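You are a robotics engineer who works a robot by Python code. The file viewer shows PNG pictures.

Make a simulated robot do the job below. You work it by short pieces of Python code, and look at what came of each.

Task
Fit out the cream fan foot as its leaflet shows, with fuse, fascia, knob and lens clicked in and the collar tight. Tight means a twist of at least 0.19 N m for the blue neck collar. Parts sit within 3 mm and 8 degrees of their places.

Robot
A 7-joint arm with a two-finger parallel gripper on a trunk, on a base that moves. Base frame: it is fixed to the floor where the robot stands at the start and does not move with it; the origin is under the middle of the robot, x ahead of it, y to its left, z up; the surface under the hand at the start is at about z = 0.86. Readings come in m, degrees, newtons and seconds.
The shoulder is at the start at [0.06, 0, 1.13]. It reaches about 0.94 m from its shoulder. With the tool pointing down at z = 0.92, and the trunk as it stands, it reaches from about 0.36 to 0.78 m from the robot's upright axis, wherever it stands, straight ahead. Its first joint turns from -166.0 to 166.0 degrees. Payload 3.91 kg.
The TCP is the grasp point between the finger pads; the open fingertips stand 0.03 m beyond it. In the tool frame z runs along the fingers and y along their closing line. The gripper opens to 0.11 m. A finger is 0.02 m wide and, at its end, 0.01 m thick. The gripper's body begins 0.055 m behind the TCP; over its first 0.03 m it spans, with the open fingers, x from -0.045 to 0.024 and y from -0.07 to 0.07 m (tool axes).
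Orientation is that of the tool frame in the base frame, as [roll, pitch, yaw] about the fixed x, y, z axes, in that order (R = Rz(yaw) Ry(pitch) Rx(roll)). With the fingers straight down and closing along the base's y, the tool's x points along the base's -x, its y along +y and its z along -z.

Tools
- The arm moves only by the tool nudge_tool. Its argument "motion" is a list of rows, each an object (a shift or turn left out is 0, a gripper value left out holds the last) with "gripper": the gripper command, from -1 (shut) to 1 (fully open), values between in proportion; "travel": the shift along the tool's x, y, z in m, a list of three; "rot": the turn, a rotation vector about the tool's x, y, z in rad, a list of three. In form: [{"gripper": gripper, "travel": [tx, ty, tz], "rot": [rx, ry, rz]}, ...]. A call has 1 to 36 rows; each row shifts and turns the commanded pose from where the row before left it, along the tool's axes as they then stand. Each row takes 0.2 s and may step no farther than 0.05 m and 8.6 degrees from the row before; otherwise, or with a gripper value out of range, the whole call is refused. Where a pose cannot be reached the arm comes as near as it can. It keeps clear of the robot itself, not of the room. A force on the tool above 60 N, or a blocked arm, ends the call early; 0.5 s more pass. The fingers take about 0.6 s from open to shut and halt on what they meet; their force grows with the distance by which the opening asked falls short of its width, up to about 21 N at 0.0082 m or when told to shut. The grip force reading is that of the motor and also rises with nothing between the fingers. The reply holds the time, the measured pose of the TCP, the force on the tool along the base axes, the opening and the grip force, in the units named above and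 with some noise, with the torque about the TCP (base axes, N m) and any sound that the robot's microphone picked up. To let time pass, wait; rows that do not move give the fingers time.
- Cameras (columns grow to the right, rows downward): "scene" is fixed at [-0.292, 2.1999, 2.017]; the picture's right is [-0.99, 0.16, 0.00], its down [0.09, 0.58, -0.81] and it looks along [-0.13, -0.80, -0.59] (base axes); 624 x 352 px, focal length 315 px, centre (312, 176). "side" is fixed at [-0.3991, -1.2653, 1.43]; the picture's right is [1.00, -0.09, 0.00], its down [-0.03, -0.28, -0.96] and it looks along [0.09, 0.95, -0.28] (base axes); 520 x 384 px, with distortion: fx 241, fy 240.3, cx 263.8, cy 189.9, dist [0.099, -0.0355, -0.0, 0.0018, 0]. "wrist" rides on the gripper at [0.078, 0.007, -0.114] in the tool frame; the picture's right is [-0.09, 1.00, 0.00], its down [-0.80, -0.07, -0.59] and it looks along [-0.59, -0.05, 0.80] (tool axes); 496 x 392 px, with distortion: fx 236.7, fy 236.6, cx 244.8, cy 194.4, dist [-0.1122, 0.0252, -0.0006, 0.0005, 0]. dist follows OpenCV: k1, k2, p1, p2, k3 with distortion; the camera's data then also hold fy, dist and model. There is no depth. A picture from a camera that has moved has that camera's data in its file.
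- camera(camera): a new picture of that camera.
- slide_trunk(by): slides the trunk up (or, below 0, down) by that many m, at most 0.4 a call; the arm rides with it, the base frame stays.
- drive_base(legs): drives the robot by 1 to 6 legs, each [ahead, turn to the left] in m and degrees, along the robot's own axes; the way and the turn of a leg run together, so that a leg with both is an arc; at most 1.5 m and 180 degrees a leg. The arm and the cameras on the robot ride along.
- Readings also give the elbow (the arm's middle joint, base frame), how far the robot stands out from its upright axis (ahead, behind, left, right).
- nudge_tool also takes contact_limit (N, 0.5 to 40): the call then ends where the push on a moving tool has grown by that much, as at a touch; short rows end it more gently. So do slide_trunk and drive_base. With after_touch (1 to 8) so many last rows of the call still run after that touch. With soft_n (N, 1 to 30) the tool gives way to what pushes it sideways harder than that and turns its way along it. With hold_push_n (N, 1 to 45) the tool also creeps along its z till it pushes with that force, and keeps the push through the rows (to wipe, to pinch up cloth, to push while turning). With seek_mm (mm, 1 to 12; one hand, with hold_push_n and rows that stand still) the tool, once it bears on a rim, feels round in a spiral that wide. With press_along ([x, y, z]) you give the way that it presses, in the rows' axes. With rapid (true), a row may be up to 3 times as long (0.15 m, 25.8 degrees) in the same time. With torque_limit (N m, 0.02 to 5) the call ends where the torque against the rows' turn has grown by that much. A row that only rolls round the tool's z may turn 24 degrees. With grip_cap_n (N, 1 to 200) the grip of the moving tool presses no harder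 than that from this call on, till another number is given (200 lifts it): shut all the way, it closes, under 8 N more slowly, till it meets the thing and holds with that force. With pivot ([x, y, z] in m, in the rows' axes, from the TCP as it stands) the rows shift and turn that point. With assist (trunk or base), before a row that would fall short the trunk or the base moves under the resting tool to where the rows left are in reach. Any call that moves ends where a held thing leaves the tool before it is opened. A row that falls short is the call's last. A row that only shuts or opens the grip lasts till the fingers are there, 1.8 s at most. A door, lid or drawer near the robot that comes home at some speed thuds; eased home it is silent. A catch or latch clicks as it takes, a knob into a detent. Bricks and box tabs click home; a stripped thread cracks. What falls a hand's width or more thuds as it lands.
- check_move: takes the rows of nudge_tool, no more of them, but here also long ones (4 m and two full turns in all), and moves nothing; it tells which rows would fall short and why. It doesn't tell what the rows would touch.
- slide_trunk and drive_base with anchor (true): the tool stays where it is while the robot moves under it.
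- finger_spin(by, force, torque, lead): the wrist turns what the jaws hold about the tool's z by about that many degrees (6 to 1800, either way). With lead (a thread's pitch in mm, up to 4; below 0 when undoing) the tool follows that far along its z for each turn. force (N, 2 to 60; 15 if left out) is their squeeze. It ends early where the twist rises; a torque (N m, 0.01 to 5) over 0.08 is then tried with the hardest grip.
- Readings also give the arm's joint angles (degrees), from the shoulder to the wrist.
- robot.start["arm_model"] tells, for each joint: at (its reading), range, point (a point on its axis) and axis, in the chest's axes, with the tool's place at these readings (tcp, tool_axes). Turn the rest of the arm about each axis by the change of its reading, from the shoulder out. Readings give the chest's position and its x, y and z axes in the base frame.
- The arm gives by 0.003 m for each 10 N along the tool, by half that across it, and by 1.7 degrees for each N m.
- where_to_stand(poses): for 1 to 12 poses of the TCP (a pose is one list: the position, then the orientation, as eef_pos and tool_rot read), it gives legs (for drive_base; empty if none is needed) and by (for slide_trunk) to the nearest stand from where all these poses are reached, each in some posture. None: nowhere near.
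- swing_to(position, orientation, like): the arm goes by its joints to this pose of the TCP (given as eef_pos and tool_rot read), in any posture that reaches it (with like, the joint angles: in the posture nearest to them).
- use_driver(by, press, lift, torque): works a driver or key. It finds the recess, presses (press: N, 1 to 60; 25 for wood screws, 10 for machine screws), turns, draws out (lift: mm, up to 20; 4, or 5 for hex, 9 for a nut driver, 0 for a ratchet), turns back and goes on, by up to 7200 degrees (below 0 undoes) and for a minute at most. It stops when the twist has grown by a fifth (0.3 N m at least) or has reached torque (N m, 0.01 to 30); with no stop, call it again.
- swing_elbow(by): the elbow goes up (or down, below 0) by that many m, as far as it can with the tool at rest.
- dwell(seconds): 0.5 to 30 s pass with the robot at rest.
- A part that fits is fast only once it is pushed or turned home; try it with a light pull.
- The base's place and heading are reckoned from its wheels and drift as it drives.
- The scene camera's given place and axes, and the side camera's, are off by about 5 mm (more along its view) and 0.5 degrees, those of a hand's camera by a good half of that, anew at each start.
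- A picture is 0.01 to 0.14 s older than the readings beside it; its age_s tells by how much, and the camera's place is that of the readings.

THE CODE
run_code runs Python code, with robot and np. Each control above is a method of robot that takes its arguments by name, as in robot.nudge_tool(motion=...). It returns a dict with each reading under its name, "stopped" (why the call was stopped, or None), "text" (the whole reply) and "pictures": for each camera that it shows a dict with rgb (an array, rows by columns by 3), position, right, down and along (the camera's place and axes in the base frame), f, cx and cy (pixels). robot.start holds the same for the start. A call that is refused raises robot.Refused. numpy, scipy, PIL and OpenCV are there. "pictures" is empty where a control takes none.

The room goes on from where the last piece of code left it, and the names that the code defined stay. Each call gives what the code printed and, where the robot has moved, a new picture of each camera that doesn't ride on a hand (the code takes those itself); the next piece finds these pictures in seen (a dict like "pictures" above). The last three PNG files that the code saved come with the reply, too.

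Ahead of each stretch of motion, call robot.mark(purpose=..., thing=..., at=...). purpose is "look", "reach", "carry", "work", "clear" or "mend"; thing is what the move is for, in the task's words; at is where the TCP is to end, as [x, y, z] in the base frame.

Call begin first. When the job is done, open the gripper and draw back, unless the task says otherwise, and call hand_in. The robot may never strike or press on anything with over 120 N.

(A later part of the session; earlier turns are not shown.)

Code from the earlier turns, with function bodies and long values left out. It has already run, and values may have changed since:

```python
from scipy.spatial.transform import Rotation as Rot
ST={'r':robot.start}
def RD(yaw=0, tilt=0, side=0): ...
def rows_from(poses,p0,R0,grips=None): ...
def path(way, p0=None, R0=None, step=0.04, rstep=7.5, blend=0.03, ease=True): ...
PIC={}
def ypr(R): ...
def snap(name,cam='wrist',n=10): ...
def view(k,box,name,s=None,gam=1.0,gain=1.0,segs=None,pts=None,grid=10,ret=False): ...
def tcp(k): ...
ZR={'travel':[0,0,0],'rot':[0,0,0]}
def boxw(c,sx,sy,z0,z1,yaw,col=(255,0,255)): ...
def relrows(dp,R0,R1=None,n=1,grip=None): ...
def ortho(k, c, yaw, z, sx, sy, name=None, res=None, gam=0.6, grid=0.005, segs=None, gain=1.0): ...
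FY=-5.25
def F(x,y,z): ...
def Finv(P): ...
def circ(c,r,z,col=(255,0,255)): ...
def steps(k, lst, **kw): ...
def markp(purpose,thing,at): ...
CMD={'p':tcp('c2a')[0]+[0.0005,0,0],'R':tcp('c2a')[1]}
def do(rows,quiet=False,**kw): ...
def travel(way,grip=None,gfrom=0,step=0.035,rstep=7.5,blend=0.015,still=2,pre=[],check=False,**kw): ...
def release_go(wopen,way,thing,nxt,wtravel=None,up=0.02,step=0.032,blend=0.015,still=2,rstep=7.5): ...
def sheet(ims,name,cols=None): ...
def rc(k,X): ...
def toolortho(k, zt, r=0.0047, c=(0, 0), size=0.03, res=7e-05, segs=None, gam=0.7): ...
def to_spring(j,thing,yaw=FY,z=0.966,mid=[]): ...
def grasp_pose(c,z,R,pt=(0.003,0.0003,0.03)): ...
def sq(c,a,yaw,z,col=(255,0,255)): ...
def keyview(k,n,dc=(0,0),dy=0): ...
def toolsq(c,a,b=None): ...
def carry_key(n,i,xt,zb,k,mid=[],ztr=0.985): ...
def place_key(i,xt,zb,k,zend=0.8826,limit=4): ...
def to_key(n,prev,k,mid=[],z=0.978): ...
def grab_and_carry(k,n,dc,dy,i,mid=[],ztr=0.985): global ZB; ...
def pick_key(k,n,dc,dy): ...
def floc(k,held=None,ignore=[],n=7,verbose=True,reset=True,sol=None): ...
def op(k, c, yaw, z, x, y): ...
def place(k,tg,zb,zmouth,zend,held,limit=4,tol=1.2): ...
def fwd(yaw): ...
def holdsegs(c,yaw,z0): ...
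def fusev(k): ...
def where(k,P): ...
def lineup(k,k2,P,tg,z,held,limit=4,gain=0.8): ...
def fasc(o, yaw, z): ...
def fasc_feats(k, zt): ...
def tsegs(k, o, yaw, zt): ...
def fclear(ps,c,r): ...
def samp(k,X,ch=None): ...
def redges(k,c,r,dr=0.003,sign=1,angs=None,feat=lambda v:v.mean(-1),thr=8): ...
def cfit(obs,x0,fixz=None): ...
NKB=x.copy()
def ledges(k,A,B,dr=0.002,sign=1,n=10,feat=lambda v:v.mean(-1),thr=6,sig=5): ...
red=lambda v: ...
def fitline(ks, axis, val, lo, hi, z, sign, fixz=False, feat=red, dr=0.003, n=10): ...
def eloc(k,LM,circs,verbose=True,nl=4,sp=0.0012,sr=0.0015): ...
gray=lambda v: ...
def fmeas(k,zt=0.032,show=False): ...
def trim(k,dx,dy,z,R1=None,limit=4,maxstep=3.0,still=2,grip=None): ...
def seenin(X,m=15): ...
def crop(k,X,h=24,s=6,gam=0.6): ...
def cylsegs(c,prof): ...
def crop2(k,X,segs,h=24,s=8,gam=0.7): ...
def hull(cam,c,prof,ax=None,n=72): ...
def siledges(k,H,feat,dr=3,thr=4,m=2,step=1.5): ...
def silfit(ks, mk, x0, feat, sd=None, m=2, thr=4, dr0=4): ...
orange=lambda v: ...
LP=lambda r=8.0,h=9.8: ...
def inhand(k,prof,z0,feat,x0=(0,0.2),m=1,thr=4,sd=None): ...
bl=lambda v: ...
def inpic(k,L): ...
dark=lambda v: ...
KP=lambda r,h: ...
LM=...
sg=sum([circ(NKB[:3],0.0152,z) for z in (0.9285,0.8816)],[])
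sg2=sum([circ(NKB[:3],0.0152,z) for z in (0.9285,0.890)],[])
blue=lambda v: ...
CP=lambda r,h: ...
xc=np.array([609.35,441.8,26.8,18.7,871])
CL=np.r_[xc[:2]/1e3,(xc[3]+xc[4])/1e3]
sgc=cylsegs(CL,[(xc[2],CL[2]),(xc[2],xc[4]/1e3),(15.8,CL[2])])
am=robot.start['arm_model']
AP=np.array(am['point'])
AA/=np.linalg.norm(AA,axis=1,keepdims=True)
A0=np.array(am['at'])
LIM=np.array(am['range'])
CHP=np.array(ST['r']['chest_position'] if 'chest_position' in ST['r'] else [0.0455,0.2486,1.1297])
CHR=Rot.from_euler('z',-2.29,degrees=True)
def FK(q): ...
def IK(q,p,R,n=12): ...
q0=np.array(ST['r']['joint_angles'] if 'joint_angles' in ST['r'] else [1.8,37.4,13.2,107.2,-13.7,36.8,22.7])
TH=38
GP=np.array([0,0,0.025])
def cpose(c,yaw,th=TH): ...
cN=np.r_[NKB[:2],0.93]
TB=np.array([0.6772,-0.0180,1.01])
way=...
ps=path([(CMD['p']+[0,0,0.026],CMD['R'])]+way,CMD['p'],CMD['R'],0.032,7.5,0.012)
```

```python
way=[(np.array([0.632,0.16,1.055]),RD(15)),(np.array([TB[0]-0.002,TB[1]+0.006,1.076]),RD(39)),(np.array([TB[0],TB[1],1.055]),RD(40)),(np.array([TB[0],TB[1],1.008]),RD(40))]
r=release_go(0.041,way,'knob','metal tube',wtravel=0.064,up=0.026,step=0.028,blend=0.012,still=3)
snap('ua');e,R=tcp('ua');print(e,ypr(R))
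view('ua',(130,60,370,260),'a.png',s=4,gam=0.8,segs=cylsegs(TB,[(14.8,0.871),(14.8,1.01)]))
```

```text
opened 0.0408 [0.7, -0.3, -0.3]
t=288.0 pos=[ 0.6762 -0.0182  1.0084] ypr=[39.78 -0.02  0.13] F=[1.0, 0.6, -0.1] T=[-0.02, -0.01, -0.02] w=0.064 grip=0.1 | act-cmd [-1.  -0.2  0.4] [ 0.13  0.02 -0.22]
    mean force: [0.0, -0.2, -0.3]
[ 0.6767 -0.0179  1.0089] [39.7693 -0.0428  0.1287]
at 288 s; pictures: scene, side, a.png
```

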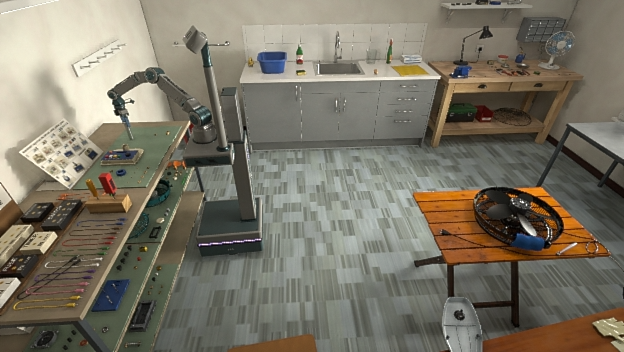

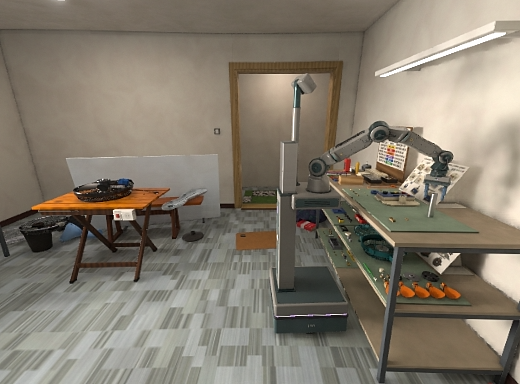

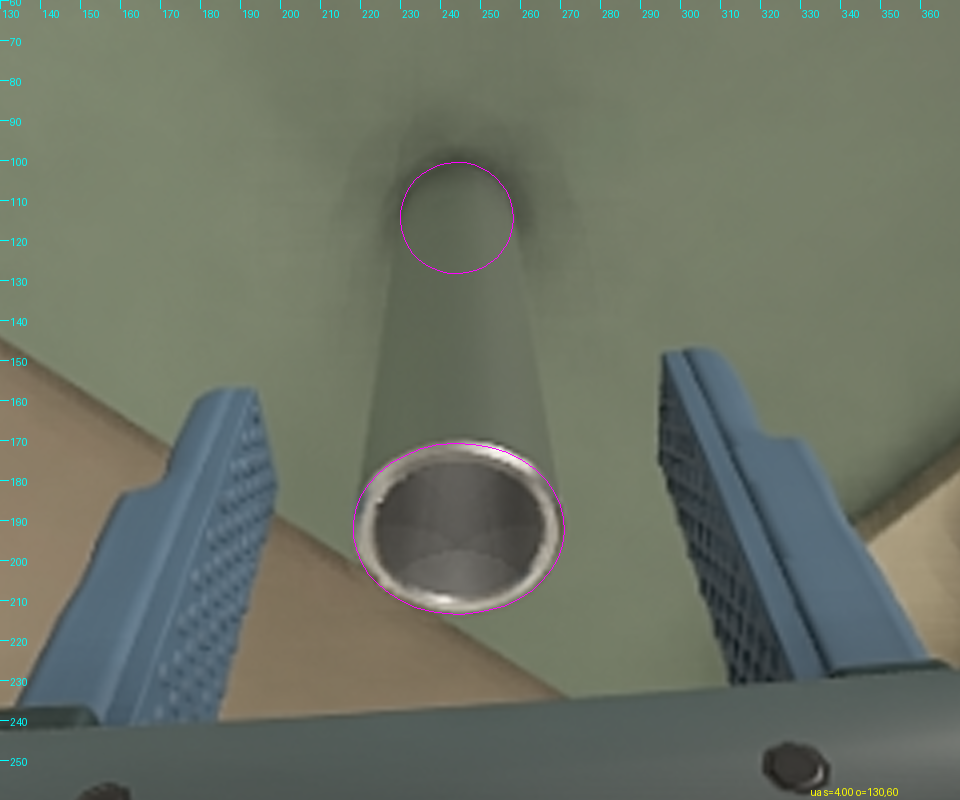

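```python
o=redges('ua',TB,0.0148,0.002,-1,None,gray);xt,rr=cfit(o,np.r_[TB,0.0148],fixz=1.0092);print(xt,np.median(np.abs(rr)))
e,R=tcp('ua');t=np.r_[xt[:2],0.9905]-R.apply([0,0.0002,0]);print((t-e)*1e3)
markp('reach','metal tube',t)
dp=t-e
rows=relrows(dp*[1,1,0.4],R,RD(39.8),1,0.052)+relrows(dp*[0,0,0.6],RD(39.8),n=2,grip=0.040)+[dict(ZR),{'gripper':-1}]
r=do(rows)
snap('ub');e,R=tcp('ub');print(e,ypr(R))
o=redges('ub',TB,0.0148,0.002,-1,None,gray);xt,rr=cfit(o,np.r_[TB,0.0148],fixz=1.0092);print(xt,np.median(np.abs(rr)),R.inv().apply(xt[:3]-e)*1e3)
view('ub',(170,80,320,260),'a.png',s=4,gam=0.8,segs=cylsegs(xt[:3],[(14.8,0.871),(14.8,1.0092)]))
```

```text
[ 0.6773 -0.0182  1.0092  0.0146] 0.2285571409142836
[  0.7571  -0.4621 -18.3522]
t=289.5 pos=[ 0.6778 -0.0191  0.9898] ypr=[40.   -0.08 -0.11] F=[-0.4, 0.6, 0.3] T=[0.04, 0.05, 0.01] w=0.0289 grip=20.7 | act-cmd [ 0.2 -0.5  0.1] [-0.01  0.12  0.03]
    mean force: [-0.09, 0.08, -0.05]
[ 0.678  -0.0195  0.9896] [39.9055 -0.1471 -0.0755]
[ 0.6772 -0.0195  1.0092  0.0147] 0.08335231438566688 [  0.5842   0.502  -19.6227]
at 290 s; pictures: scene, side, a.png
```

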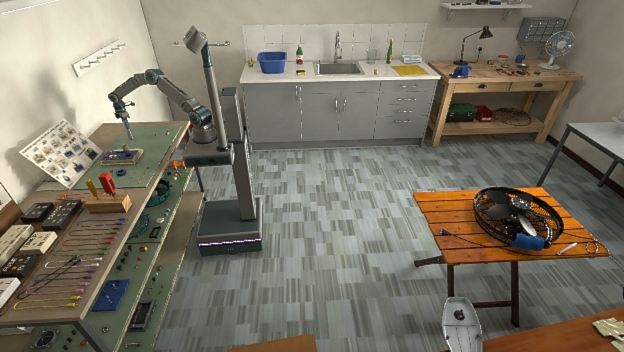

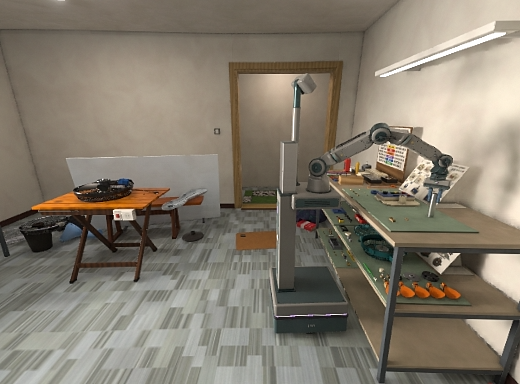

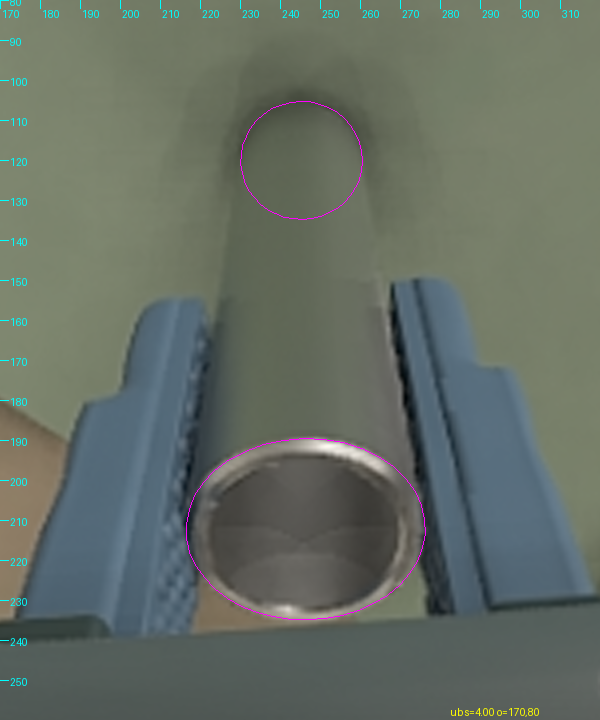

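```python
PT=np.array([0.0005,0.0003,0.1186]);YT=FY+90;R1=RD(YT)
e0=CMD['p'].copy();tg=np.r_[NKB[:2],0.9415]-R1.apply(PT);print(tg)
markp('carry','metal tube',tg*[1,1,0]+[0,0,1.0006])
way=[(e0+[0,0,0.03],CMD['R']),(e0+[-0.008,0.06,0.082],RD(54)),(tg+[0.002,-0.02,0.016],RD(YT-3)),(tg,R1)]
r=travel(way,step=0.03,rstep=6.5,blend=0.015,still=3)
snap('uc');e,R=tcp('uc');print(Finv(e),ypr(R))
def tubesegs(k,P=None):
    e,R=tcp(k);P=PT if P is None else P
    return [(e+R.apply(s),(255,255,0)) for s,col in circ(P[:2],0.0148,P[2])]
view('uc',(0,0,496,250),'a.png',s=3,gam=0.8,segs=circ(NKB[:3],NKB[3],NKB[2])+boxw(F(-30.8,1.93,0),0.1955,0.1056,None,0.9113,FY)+tubesegs('uc'))
```

```text
[0.6484 0.1859 1.0601]
t=292.6 pos=[0.6482 0.1876 1.0614] ypr=[84.78  0.1  -0.1 ] F=[0.2, -0.2, -1.3] T=[0.01, -0.03, 0.04] w=0.0289 grip=21.0 | act-cmd [-0.2  1.6  1.3] [-0.1  -0.1   0.03]
    mean force: [-0.25, 0.05, -1.15]
[-30.5543 -88.4155   1.0612] [84.76    0.1184 -0.088 ]
at 293 s; pictures: scene, side, a.png
```

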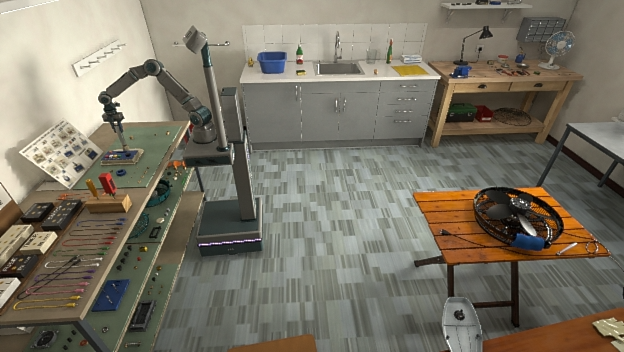

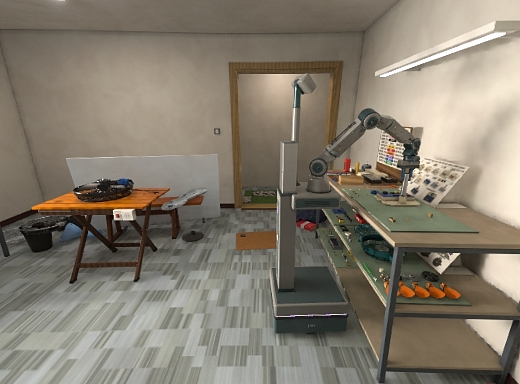

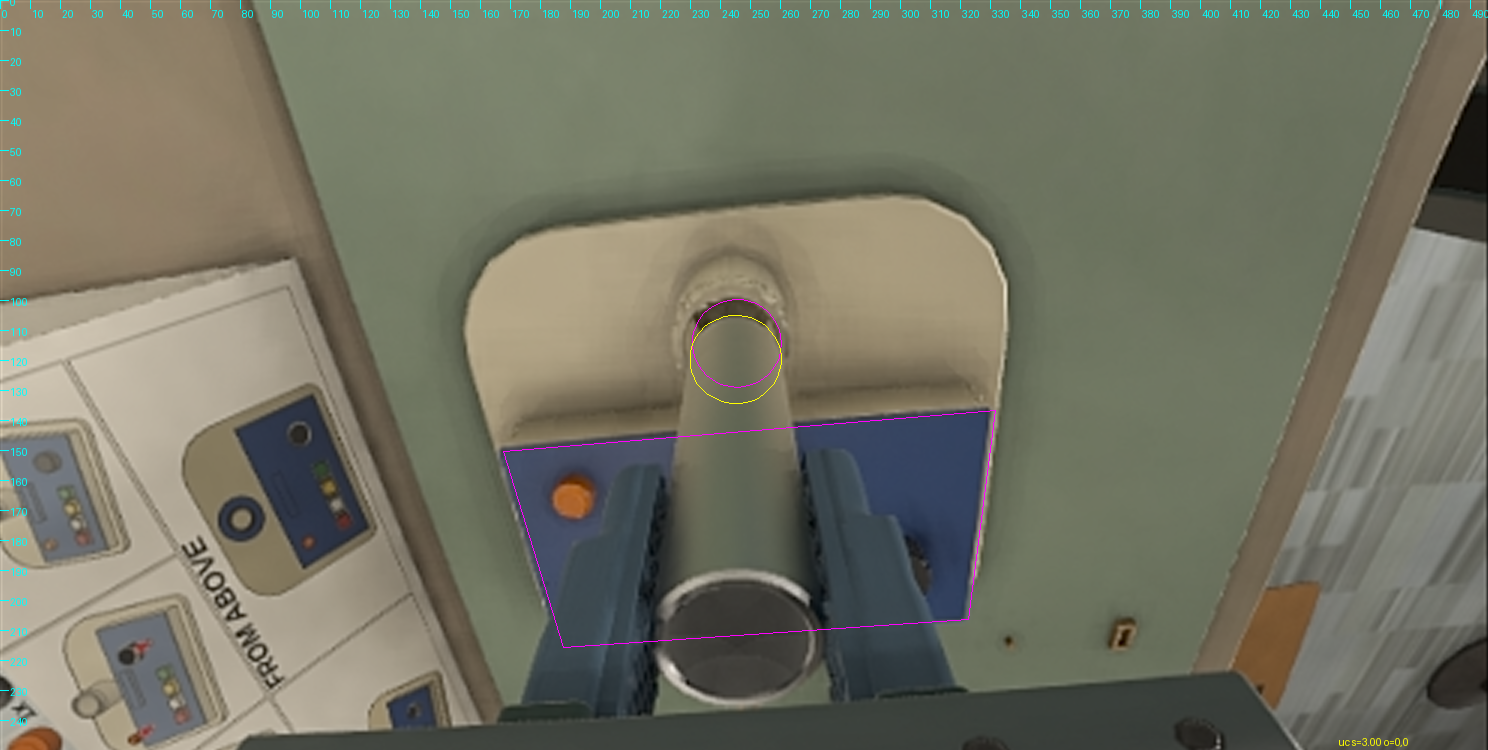

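```python
LU=[(1,-124.98,-85,22,0.88193,1,red),(0,-142.6,-70,-30,0.8805,1,red),(0,81.0,-70,-30,0.8805,-1,red),(0,-128.65,-45,40,0.9113,1,bl),(0,67.0,-45,20,0.9113,-1,bl)]
CU=[(NKB[:3],NKB[3],1,gray,np.arange(-140,-50,8))]
eloc('uc',LU,CU);q=where('uc',PT);print(q,q[:2]-Finv(NKB[:3])[:2])
sheet([ortho('uc',NKB[:3],YT,0.9285,0.05,0.05,None,res=0.0001,segs=circ(NKB[:3],NKB[3],NKB[2])+circ(NKB[:3],0.019,NKB[2]),gam=0.9),toolortho('uc',0.1186,r=0.0148,c=PT[:2],size=0.05,res=0.0001,gam=0.9),toolortho('uc',0.1186,size=0.05,res=0.0001,segs=[],gam=0.9)],'a.png',3)
```

```text
eloc uc: n=58 med=0.12 corr [-1.45  1.01 -0.25] [0.07 0.03 0.07] sd [0.39 0.33 0.2 ] foot [-32.2615 -87.4107   1.0611] [84.83  0.09 -0.02]
    {0: -0.07, 1: -0.01, 2: 0.01, 3: 0.12, 4: 0.11, 100: -0.06}
[-32.3808 -87.9292   0.9425] [-1.3301  2.0138]
at 293 s; pictures: a.png
```

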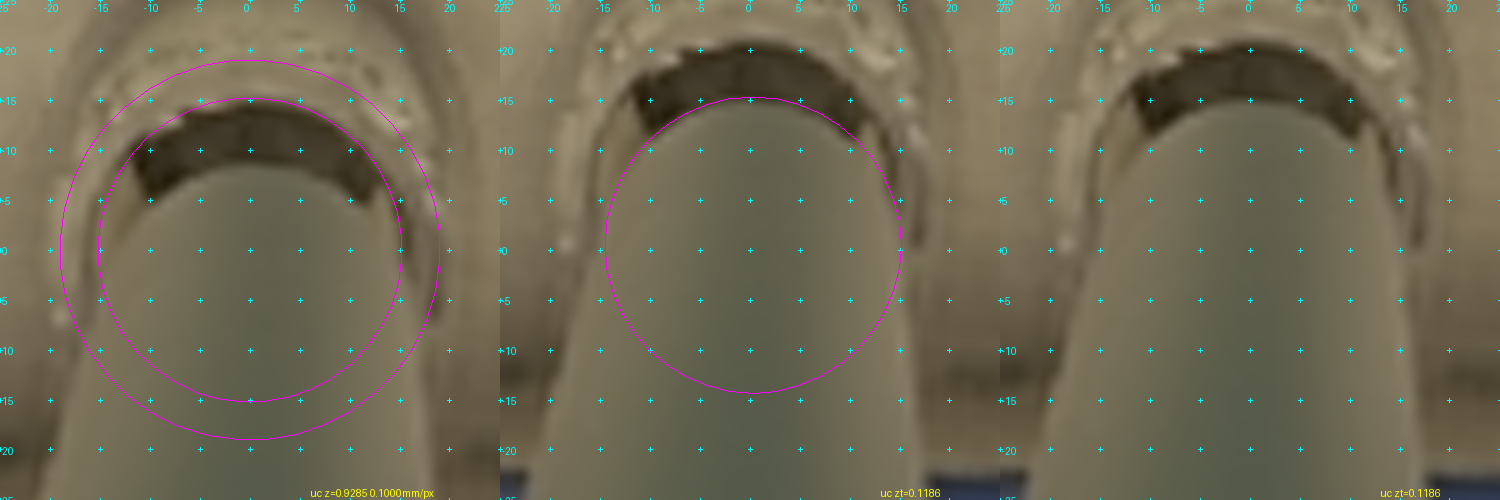

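```python
PT=np.array([0.0003,0.0003,0.1186]);NX=Finv(NKB[:3])[:2];q=where('uc',PT);d=-(q[:2]-NX)*0.8
r=trim('uc',d[0],d[1],0.9328+0.1186)
snap('ud');eloc('ud',LU,CU);q=where('ud',PT);print(q,q[:2]-NX)
sheet([toolortho('ud',0.1186,r=0.0148,c=PT[:2],size=0.05,res=0.00012,gam=0.9),toolortho('ud',0.1186,size=0.05,res=0.00012,segs=[],gam=0.9)],'a.png',2)
```

```text
t=294.1 pos=[0.6479 0.1858 1.0502] ypr=[84.82  0.04 -0.09] F=[0.2, -1.3, -1.1] T=[0.03, 0.0, -0.01] w=0.0289 grip=21.0 | act-cmd [-1.3  1.2 -0.7] [-0.06 -0.01  0.06]
    mean force: [-0.07, -0.03, -0.92]
eloc ud: n=57 med=0.19 corr [-0.02  0.24 -1.03] [ 0.07 -0.03 -0.02] sd [0.39 0.31 0.2 ] foot [-31.6573 -88.6837   1.05  ] [84.82  0.01  0.01]
    {0: -0.22, 1: -0.07, 2: 0.0, 3: 0.1, 4: -0.1, 100: -0.1}
[-31.9389 -88.9665   0.9314] [-0.8883  0.9766]
at 294 s; pictures: scene, side, a.png
```

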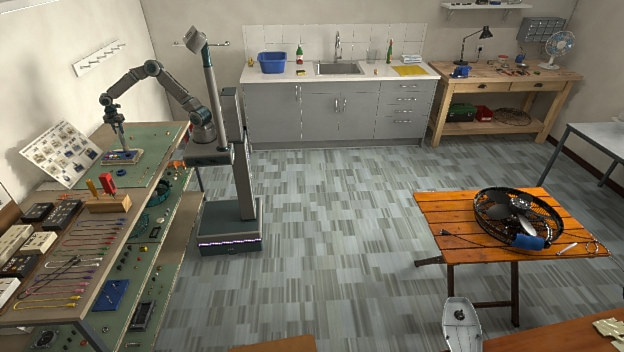

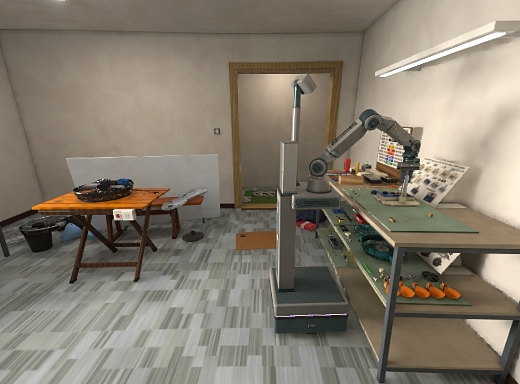

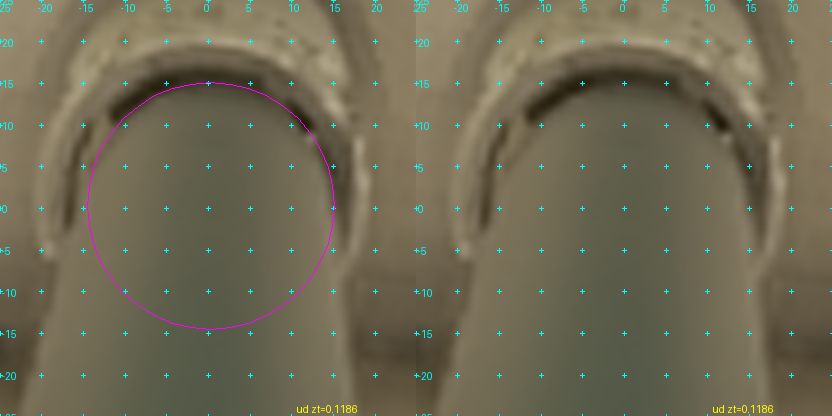

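```python
l=[(0.75,-0.8,-0.5),(0,0,-1),(0,0,-1.3),(0,0,-2),(0,0,-3)]+[(0,0,-4.5)]*8+[(0,0,-3),(0,0,-1.8),(0,0,-1.2),(0,0,-1),(0,0,0),(0,0,0)];print(sum(a[2] for a in l))
r=steps('ud',l,contact_limit=5)
snap('ue');eloc('ue',LU,[]);q=where('ue',PT);print(q,q[:2]-NX)
view('ue',(100,30,400,250),'a.png',s=3,gam=0.8)
```

```text
-50.8
t=298.1 pos=[0.6497 0.1839 1.0016] ypr=[84.82 -0.23  0.33] F=[0.0, 0.4, 1.2] T=[0.04, 0.09, -0.02] w=0.0289 grip=21.7 | act-cmd [ 0.2 -0.2  1.8] [0.37 0.26 0.05]
    stopped in row 18: the force on the tool changed by as much as was asked; the commanded pose now lies on the row's line, as far along as the tool got
eloc ue: n=43 med=0.13 corr [-0.8  -0.18  0.02] [-0.01  0.04  0.  ] sd [0.4  0.3  0.21] foot [-30.1146 -90.0456   1.0017] [84.85 -0.23  0.31]
    {0: -0.04, 1: 0.05, 2: 0.02, 3: -0.05, 4: 0.01}
[-30.9535 -89.7442   0.8831] [0.0972 0.1988]
at 298 s; pictures: scene, side, a.png
```

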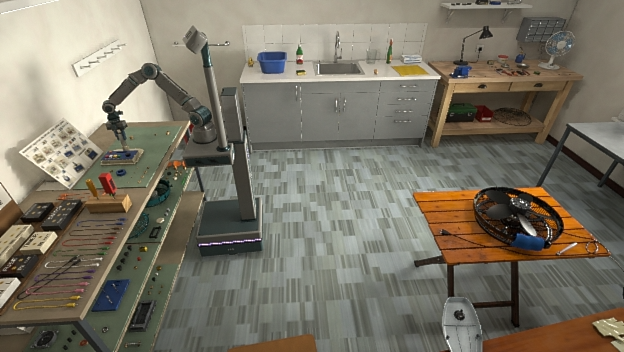

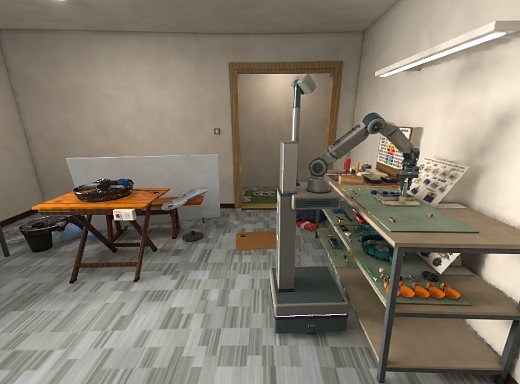

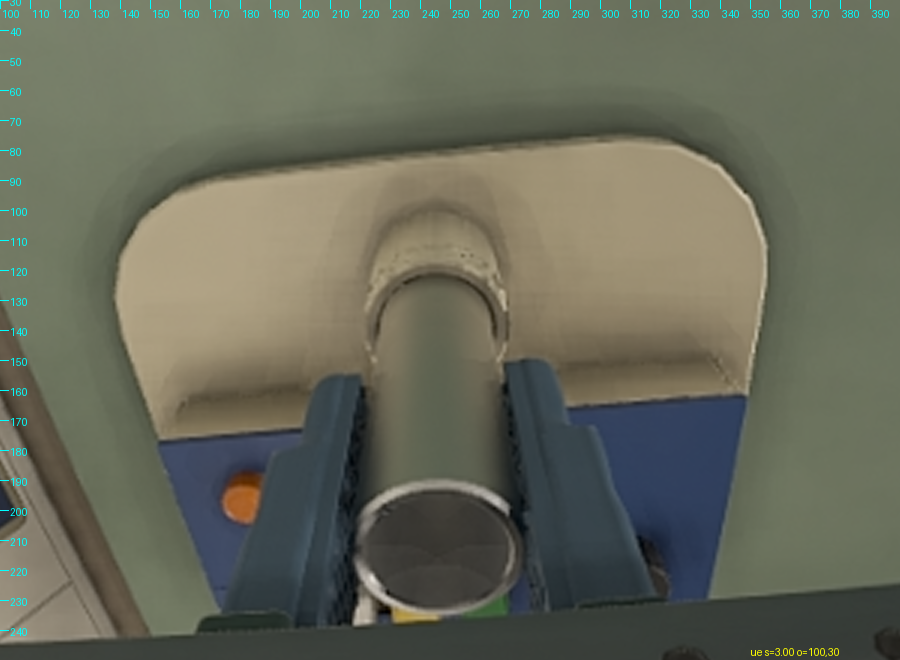

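```python
YC=130;CL=np.array([0.60935,0.4418,0.8897])
ph,Rh=cpose(np.r_[CL[:2],0.902],YC)
way=[(np.array([0.632,0.30,1.058]),RD(103,-11)),(ph+[0.004,-0.015,0.045],RD(YC-3,-35)),(ph,Rh)]
e0,R0=CMD['p'],CMD['R']
ps=path([(e0+[0,0,0.066],R0)]+way,e0,R0,0.03,7,0.012)
q=np.array(ST['r']['joint angles'])
for p,R in ps:
    q,sv=IK(q,p,R);print(p.round(3),ypr(R).round(0),q.round(0),sv.round(3))
print(robot.check_move(motion=rows_from(ps,e0,R0))['text'])
```

```text
[0.65  0.184 1.016] [85. -0.  0.] [ 28.  41.  34.  94. -27.  54. -71.] 0.132
[0.65  0.184 1.045] [85. -0.  0.] [ 29.  38.  35.  92. -25.  58. -72.] 0.132
[0.649 0.192 1.066] [86.  0. -1.] [ 28.  36.  36.  92. -25.  60. -73.] 0.131
[0.644 0.22  1.065] [90.  0. -3.] [ 25.  36.  36.  94. -27.  59. -72.] 0.133
[0.64  0.248 1.062] [95.  1. -6.] [ 21.  35.  36.  95. -30.  59. -70.] 0.134
[0.635 0.277 1.06 ] [99.  2. -9.] [ 17.  35.  36.  96. -33.  59. -69.] 0.135
[0.631 0.305 1.054] [104.   3. -11.] [ 12.  35.  36.  97. -37.  59. -67.] 0.136
[0.626 0.329 1.039] [108.   6. -15.] [  7.  35.  34. 100. -42.  58. -63.] 0.135
[0.621 0.353 1.023] [112.   9. -18.] [  2.  36.  32. 101. -48.  57. -59.] 0.132
[0.616 0.377 1.007] [116.  12. -21.] [ -3.  38.  30. 103. -54.  57. -54.] 0.129
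[0.611 0.401 0.992] [120.  15. -24.] [ -9.  40.  28. 103. -59.  57. -50.] 0.127
[0.606 0.425 0.976] [124.  18. -26.] [-14.  42.  27. 103. -64.  58. -47.] 0.126
[0.602 0.443 0.955] [128.  21. -28.] [-18.  45.  25. 103. -69.  59. -43.] 0.125
[0.6   0.45  0.931] [129.  23. -28.] [-21.  48.  24. 103. -72.  59. -40.] 0.123
[0.599 0.454 0.922] [130.  23. -28.] [-22.  49.  23. 103. -73.  59. -38.] 0.122
every row is in reach
at 298 s; pictures: scene, side
```

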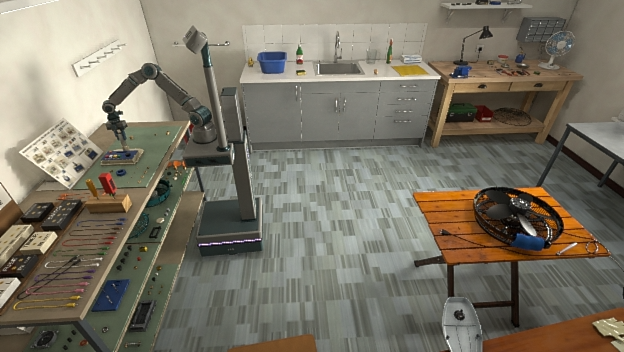

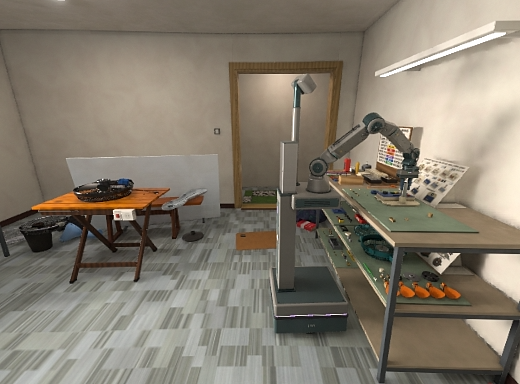

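```python
way=[(np.array([0.643,0.245,1.04]),RD(92,-3)),(ph+[0.006,-0.022,0.045],RD(YC-3,-35)),(ph,Rh)]
r=release_go(0.052,way,'metal tube','blue neck collar',wtravel=0.076,up=0.02,step=0.028,rstep=6.5,blend=0.012,still=3)
snap('oa');e,R=tcp('oa');print(e,ypr(R),(R*Rh.inv()).as_rotvec(degrees=True))
xc=silfit(['oa'],lambda k,x:(np.r_[x[:2]/1e3,x[2]/1e3],CP(26.8,18.7),None),[609.35,441.8,889.7],blue,dr0=6,thr=2)
C2=xc/1e3
view('oa',(0,0,496,260),'a.png',s=3,gam=0.8,segs=cylsegs(C2,[(26.8,C2[2]),(15.6,C2[2])]))
```

```text
opened 0.0519 [-0.3, -0.9, -0.3]
t=302.2 pos=[0.5998 0.453  0.9251] ypr=[129.95  23.28 -28.15] F=[0.4, -1.0, 0.7] T=[0.01, 0.03, -0.01] w=0.0762 grip=0.0 | act-cmd [ 0.3 -0.6  3.4] [ 0.01  0.01 -0.05]
    mean force: [-0.11, -0.17, 0.3]
[0.5993 0.4531 0.9253] [129.9066  23.2493 -28.163 ] [ 0.0208  0.0173 -0.0933]
silfit [609.9  442.45 890.62] n {'oa': 157} med 0.1
at 302 s; pictures: scene, side, a.png
```

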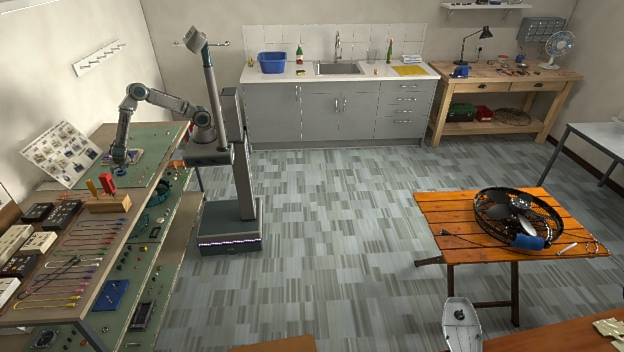

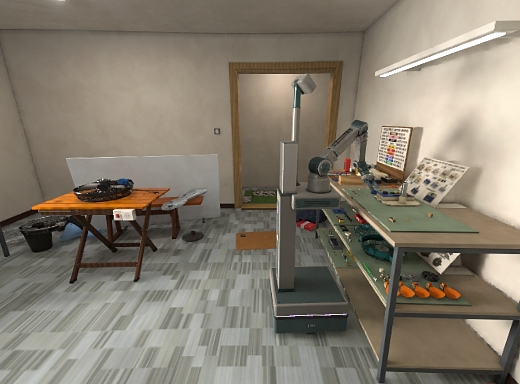

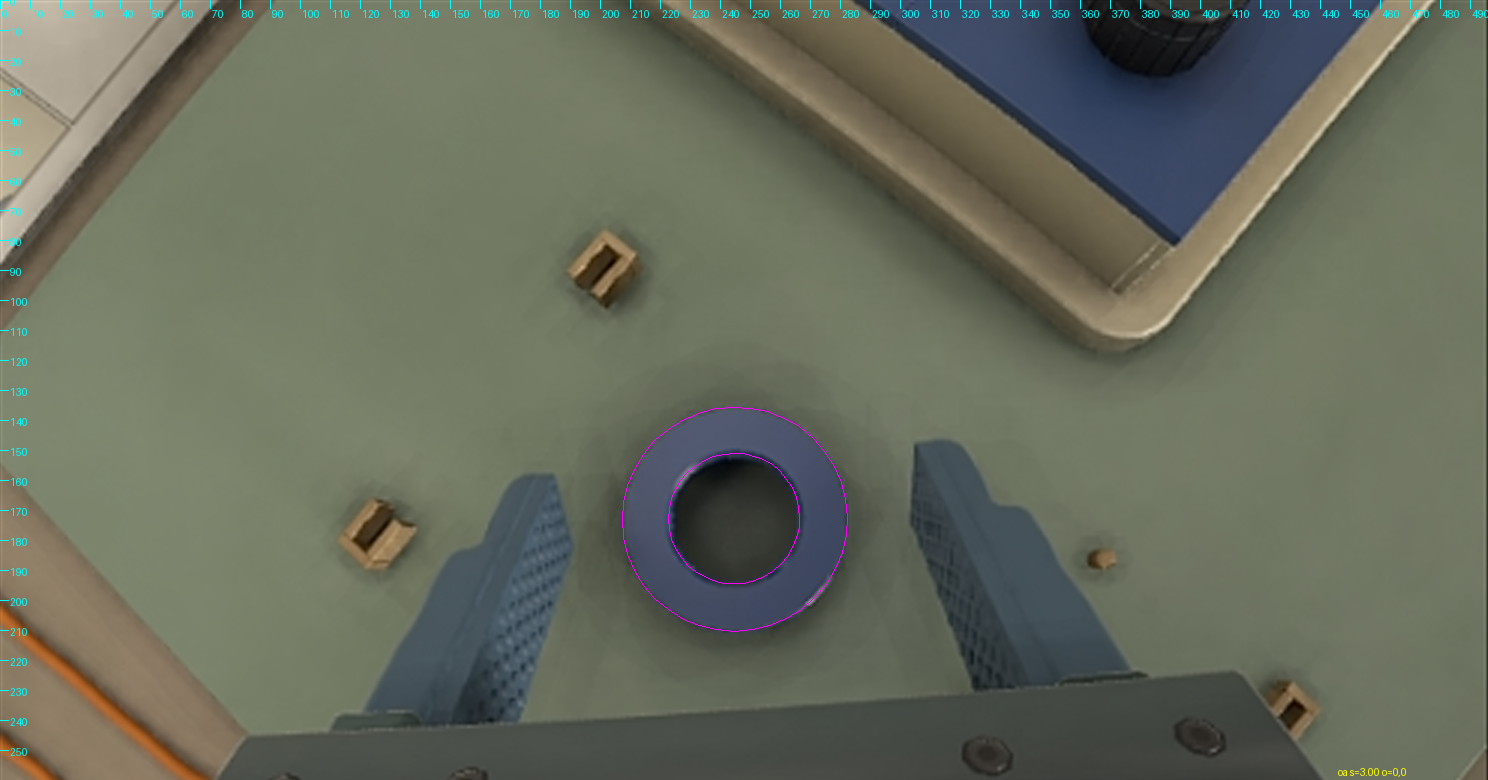

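```python
eloc('oa',inpic('oa',LM),[])
xc=silfit(['oa'],lambda k,x:(np.r_[x[:2]/1e3,0.8897],CP(x[2],18.7),None),[609.35,441.8,26.8],blue,dr0=4,thr=2)
o=redges('oa',np.r_[xc[:2]/1e3,0.8897],0.0156,0.002,1,None,gray);print(cfit(o,np.r_[xc[:2]/1e3,0.8897,0.0156],fixz=0.8897)[0])
e,R=tcp('oa');t,R1=cpose(np.r_[xc[:2]/1e3,0.8837],YC);t=t-R1.apply([0,0.0002,0]);dp=t-e;print(dp*1e3)
markp('reach','blue neck collar',t)
rows=relrows(dp*[1,1,0.4],R,R1,1,0.070)+relrows(dp*[0,0,0.42],R1,n=1,grip=0.064)+relrows(dp*[0,0,0.18],R1,n=1)+[dict(ZR),{'gripper':-1}]
r=do(rows)
snap('ob');eloc('ob',inpic('ob',LM),[]);e,R=tcp('ob');print(e,(R*Rh.inv()).as_rotvec(degrees=True))
o=redges('ob',np.r_[xc[:2]/1e3,0.8897],0.0156,0.003,1,None,gray);xh,rr=cfit(o,np.r_[xc[:2]/1e3,0.8897,0.0156],fixz=0.8897);print(xh,np.median(np.abs(rr)))
PCT=R.inv().apply(xh[:3]-e);UC=R.inv().apply([0,0,1]);print(PCT*1e3,UC)
view('ob',(150,100,350,250),'a.png',s=4,gam=0.8,segs=cylsegs(xh[:3],[(26.9,0.8897),(xh[3]*1e3,0.8897)]))
```

```text
eloc oa: n=44 med=0.15 corr [-0.58  0.21 -0.49] [-0.05  0.07  0.21] sd [0.33 0.28 0.25] foot [-104.8058  172.1988    0.9248] [130.19  23.3  -28.11]
    {0: -0.17, 1: -0.35, 2: 0.13, 3: 0.15, 4: 0.0, 5: -0.12, 6: -0.05, 7: 0.19}
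silfit [609.2  442.54  26.86] n {'oa': 157} med 0.1
[0.6084 0.4426 0.8897 0.0158]
[  0.8996   1.2086 -21.3516]
t=304.1 pos=[0.6025 0.4558 0.9011] ypr=[129.87  23.25 -28.24] F=[-1.0, -0.5, 0.0] T=[-0.05, 0.0, 0.01] w=0.0524 grip=20.9 | act-cmd [ 2.   1.2 -0.5] [-0.08  0.07 -0.01]
    mean force: [-0.15, -0.11, -0.01]
eloc ob: n=44 med=0.20 corr [-1.53 -1.38 -0.05] [-0.11  0.12  0.28] sd [0.31 0.25 0.23] foot [-103.244   174.3006    0.9018] [130.24  23.32 -28.12]
    {0: -0.28, 1: -0.36, 2: 0.18, 3: 0.08, 4: -0.05, 5: 0.03, 6: -0.12, 7: 0.32}
[0.6003 0.4552 0.9018] [-0.0612  0.0885  0.1587]
[0.6098 0.4424 0.8897 0.0158] 0.19751870905392566
[ 5.0961  1.0003 19.3344] [ 0.6155  0.0019 -0.7881]
at 304 s; pictures: scene, side, a.png
```

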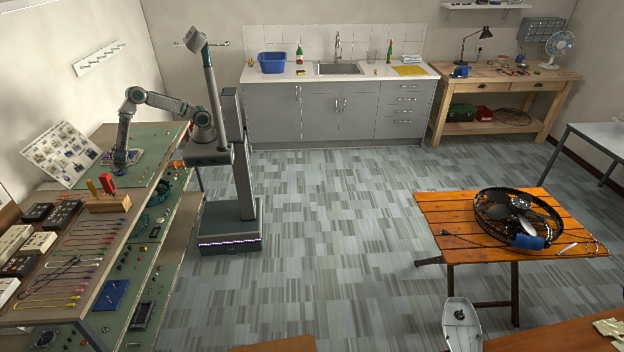

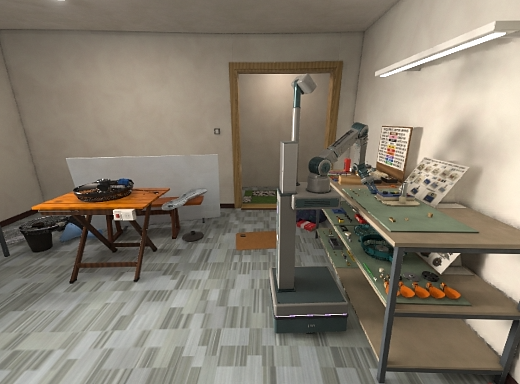

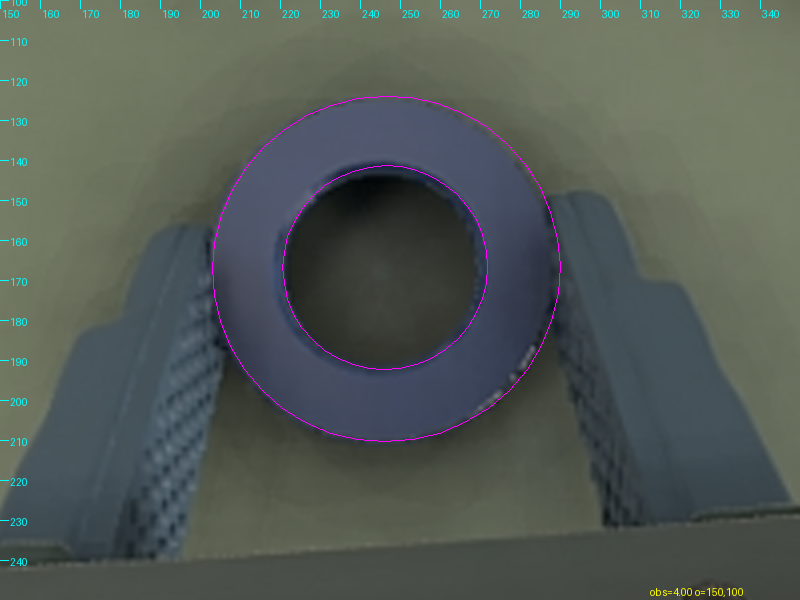

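```python
o=redges('ob',xh[:3],0.0268,0.002,-1,None,blue,thr=2);xo,rr=cfit(o,np.r_[xh[:3],0.0268],fixz=0.8897);print(xo,np.median(np.abs(rr)))
e,R=tcp('ob');PCT=R.inv().apply(xo[:3]-e);print(PCT*1e3)
RC=RD(YC,-TH)
tg=np.r_[NKB[:2],1.0485]-RC.apply(PCT);e0=CMD['p'].copy()
markp('carry','blue neck collar',np.r_[NKB[:2],0.942]-RC.apply(PCT))
way=[(e0+[0,0,0.03],RC),(e0+[0.014,-0.09,0.145],RC),(tg+[-0.004,0.028,0.02],RC),(tg,RC)]
ps=path(way,e0,CMD['R'],0.03,7,0.015)
for p,R_ in ps: c=p+R_.apply(PCT);print((c-np.r_[NKB[:2],1.0213+0.0187]).round(3))
```

```text
[0.6105 0.443  0.8897 0.0268] 0.08215201475526845
[ 5.0437  0.0532 19.2913]
[-0.037  0.257 -0.137]
[-0.036  0.25  -0.111]
[-0.033  0.233 -0.089]
[-0.03   0.216 -0.067]
[-0.028  0.198 -0.045]
[-0.025  0.181 -0.023]
[-0.022  0.161 -0.005]
[-0.018  0.135  0.002]
[-0.015  0.108  0.009]
[-0.011  0.081  0.015]
[-0.007  0.054  0.022]
[-0.004  0.028  0.025]
[-0.001  0.008  0.014]
[0.    0.    0.008]
at 304 s; pictures: none, as the robot has not moved
```

```python
r=travel(way,step=0.03,rstep=7,blend=0.015,still=3)
snap('oc');e,R=tcp('oc');print(Finv(e+R.apply(PCT)),(R*RC.inv()).as_rotvec(degrees=True))
def colsegs(k,P=None):
    e,R=tcp(k);P=PCT if P is None else P;c=e+R.apply(P);Rq=R*RC.inv()
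    return [(c+Rq.apply(s),(255,255,0)) for s,_ in circ([0,0],0.0268,0)+circ([0,0],0.0153,0)]
view('oc',(0,0,496,260),'a.png',s=3,gam=0.8,segs=colsegs('oc')+circ(NKB[:3],0.0148,1.0213)+boxw(F(-30.8,1.93,0),0.1955,0.1056,None,0.9113,FY))
```

```text
t=307.6 pos=[0.6388 0.1976 1.0587] ypr=[129.93  23.33 -28.15] F=[0.5, -1.1, 0.2] T=[0.04, -0.02, -0.03] w=0.0524 grip=20.7 | act-cmd [ 1.  -0.1 -1.9] [ 0.01 -0.04 -0.04]
    mean force: [-0.07, 0.32, 0.24]
[-30.7413 -90.1217   1.0468] [ 0.0992 -0.0142 -0.0728]
at 308 s; pictures: scene, side, a.png
```

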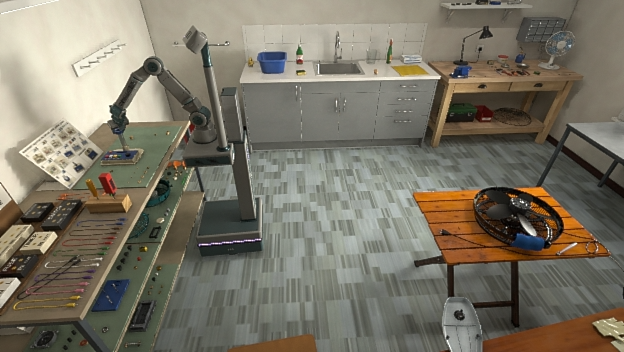

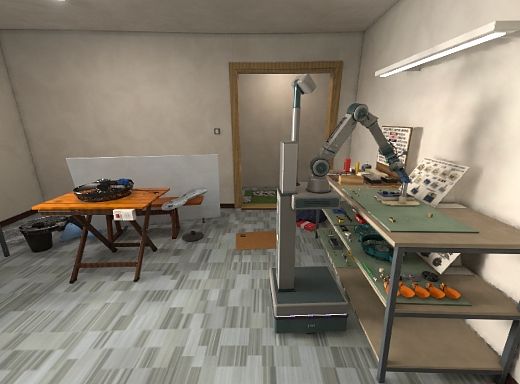

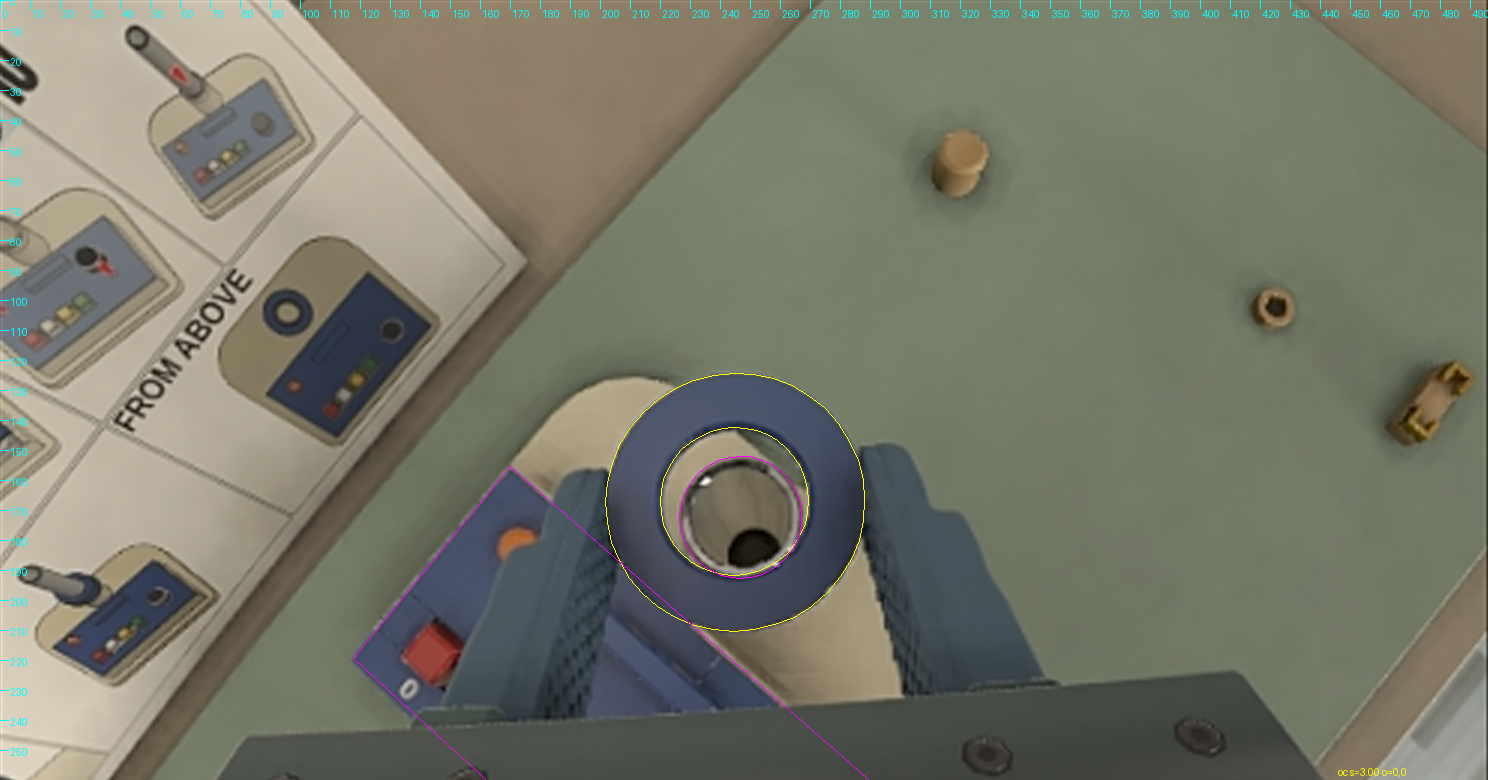

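```python
TT=np.r_[NKB[:2],1.0213]
def tubeoff(k,show=True):
    e,R=tcp(k);c=e+R.apply(PCT)
    o=redges(k,TT,0.0148,0.0018,1,np.arange(200,400,8),gray);xt,rr=cfit(o,np.r_[TT,0.0148],fixz=TT[2]);print('tube',xt,len(o),np.median(np.abs(rr)).round(2),'collar',c,'tube-collar (foot axes)',(Finv(xt[:3])-Finv(c))[:2].round(2))
    return xt,c
xt,c=tubeoff('oc')
sheet([ortho('oc',TT,FY,TT[2],0.044,0.044,None,res=0.00008,segs=s_,gam=0.9) for s_ in (circ(xt[:3],xt[3],TT[2])+[(a,(255,255,0)) for a,_ in circ(c,0.0148,TT[2])],None)],'a.png',2)
```

```text
tube [0.6474 0.186  1.0213 0.0151] 24 0.11 collar [0.6483 0.1852 1.0468] tube-collar (foot axes) [-0.93  0.69]
at 308 s; pictures: a.png
```

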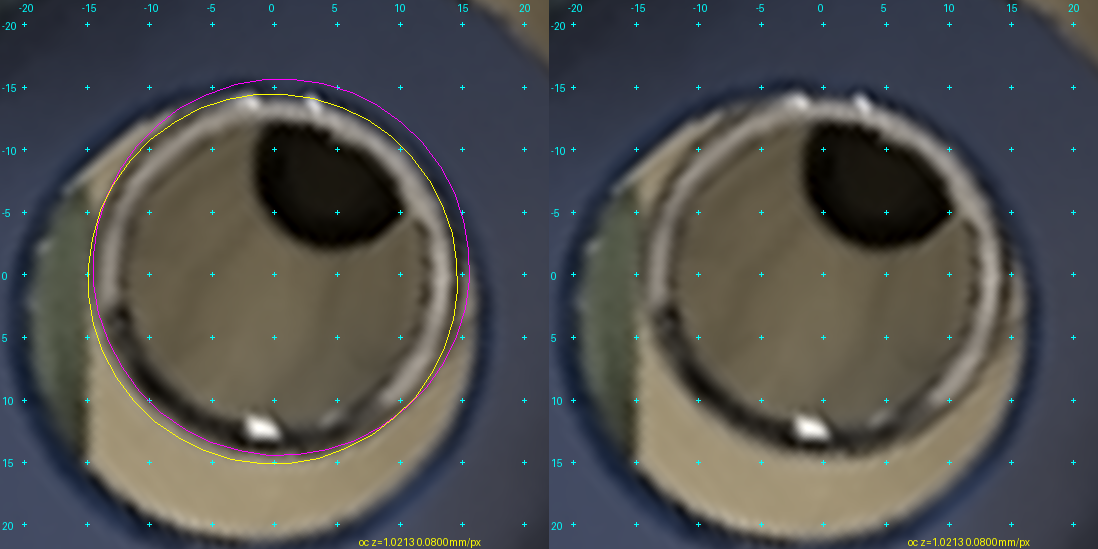

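```python
l=[(-0.2,0.2,-3)]+[(0,0,-4.5)]*3+[(0,0,-2.5),(0,0,-2),(0,0,-2),(0,0,-2),(0,0,-3)]+[(0,0,-4.9)]*12+[(0,0,-3),(0,0,0),(0,0,0)];print(len(l),1046.8+sum(a[2] for a in l))
r=steps('oc',l,contact_limit=5)
snap('od');e,R=tcp('od');print(Finv(e+R.apply(PCT)),NX,(R*RC.inv()).as_rotvec(degrees=True))
view('od',(0,0,496,260),'a.png',s=3,gam=0.8,segs=colsegs('od')+circ(NKB[:3],0.0148,1.0213)+boxw(F(-30.8,1.93,0),0.1955,0.1056,None,0.9113,FY))
```

```text
24 957.0
t=312.6 pos=[0.6376 0.1968 0.9696] ypr=[129.94  23.46 -28.16] F=[2.7, 0.1, 1.4] T=[0.01, -0.05, 0.04] w=0.0524 grip=21.3 | act-cmd [-0.4 -0.8 -0.5] [-0.04 -0.16  0.03]
    mean force: [2.7, 0.44, 0.63]
[-31.3894 -90.1362   0.9576] [-31.0507 -89.943 ] [ 0.0332 -0.1446 -0.0245]
at 313 s; pictures: scene, side, a.png
```

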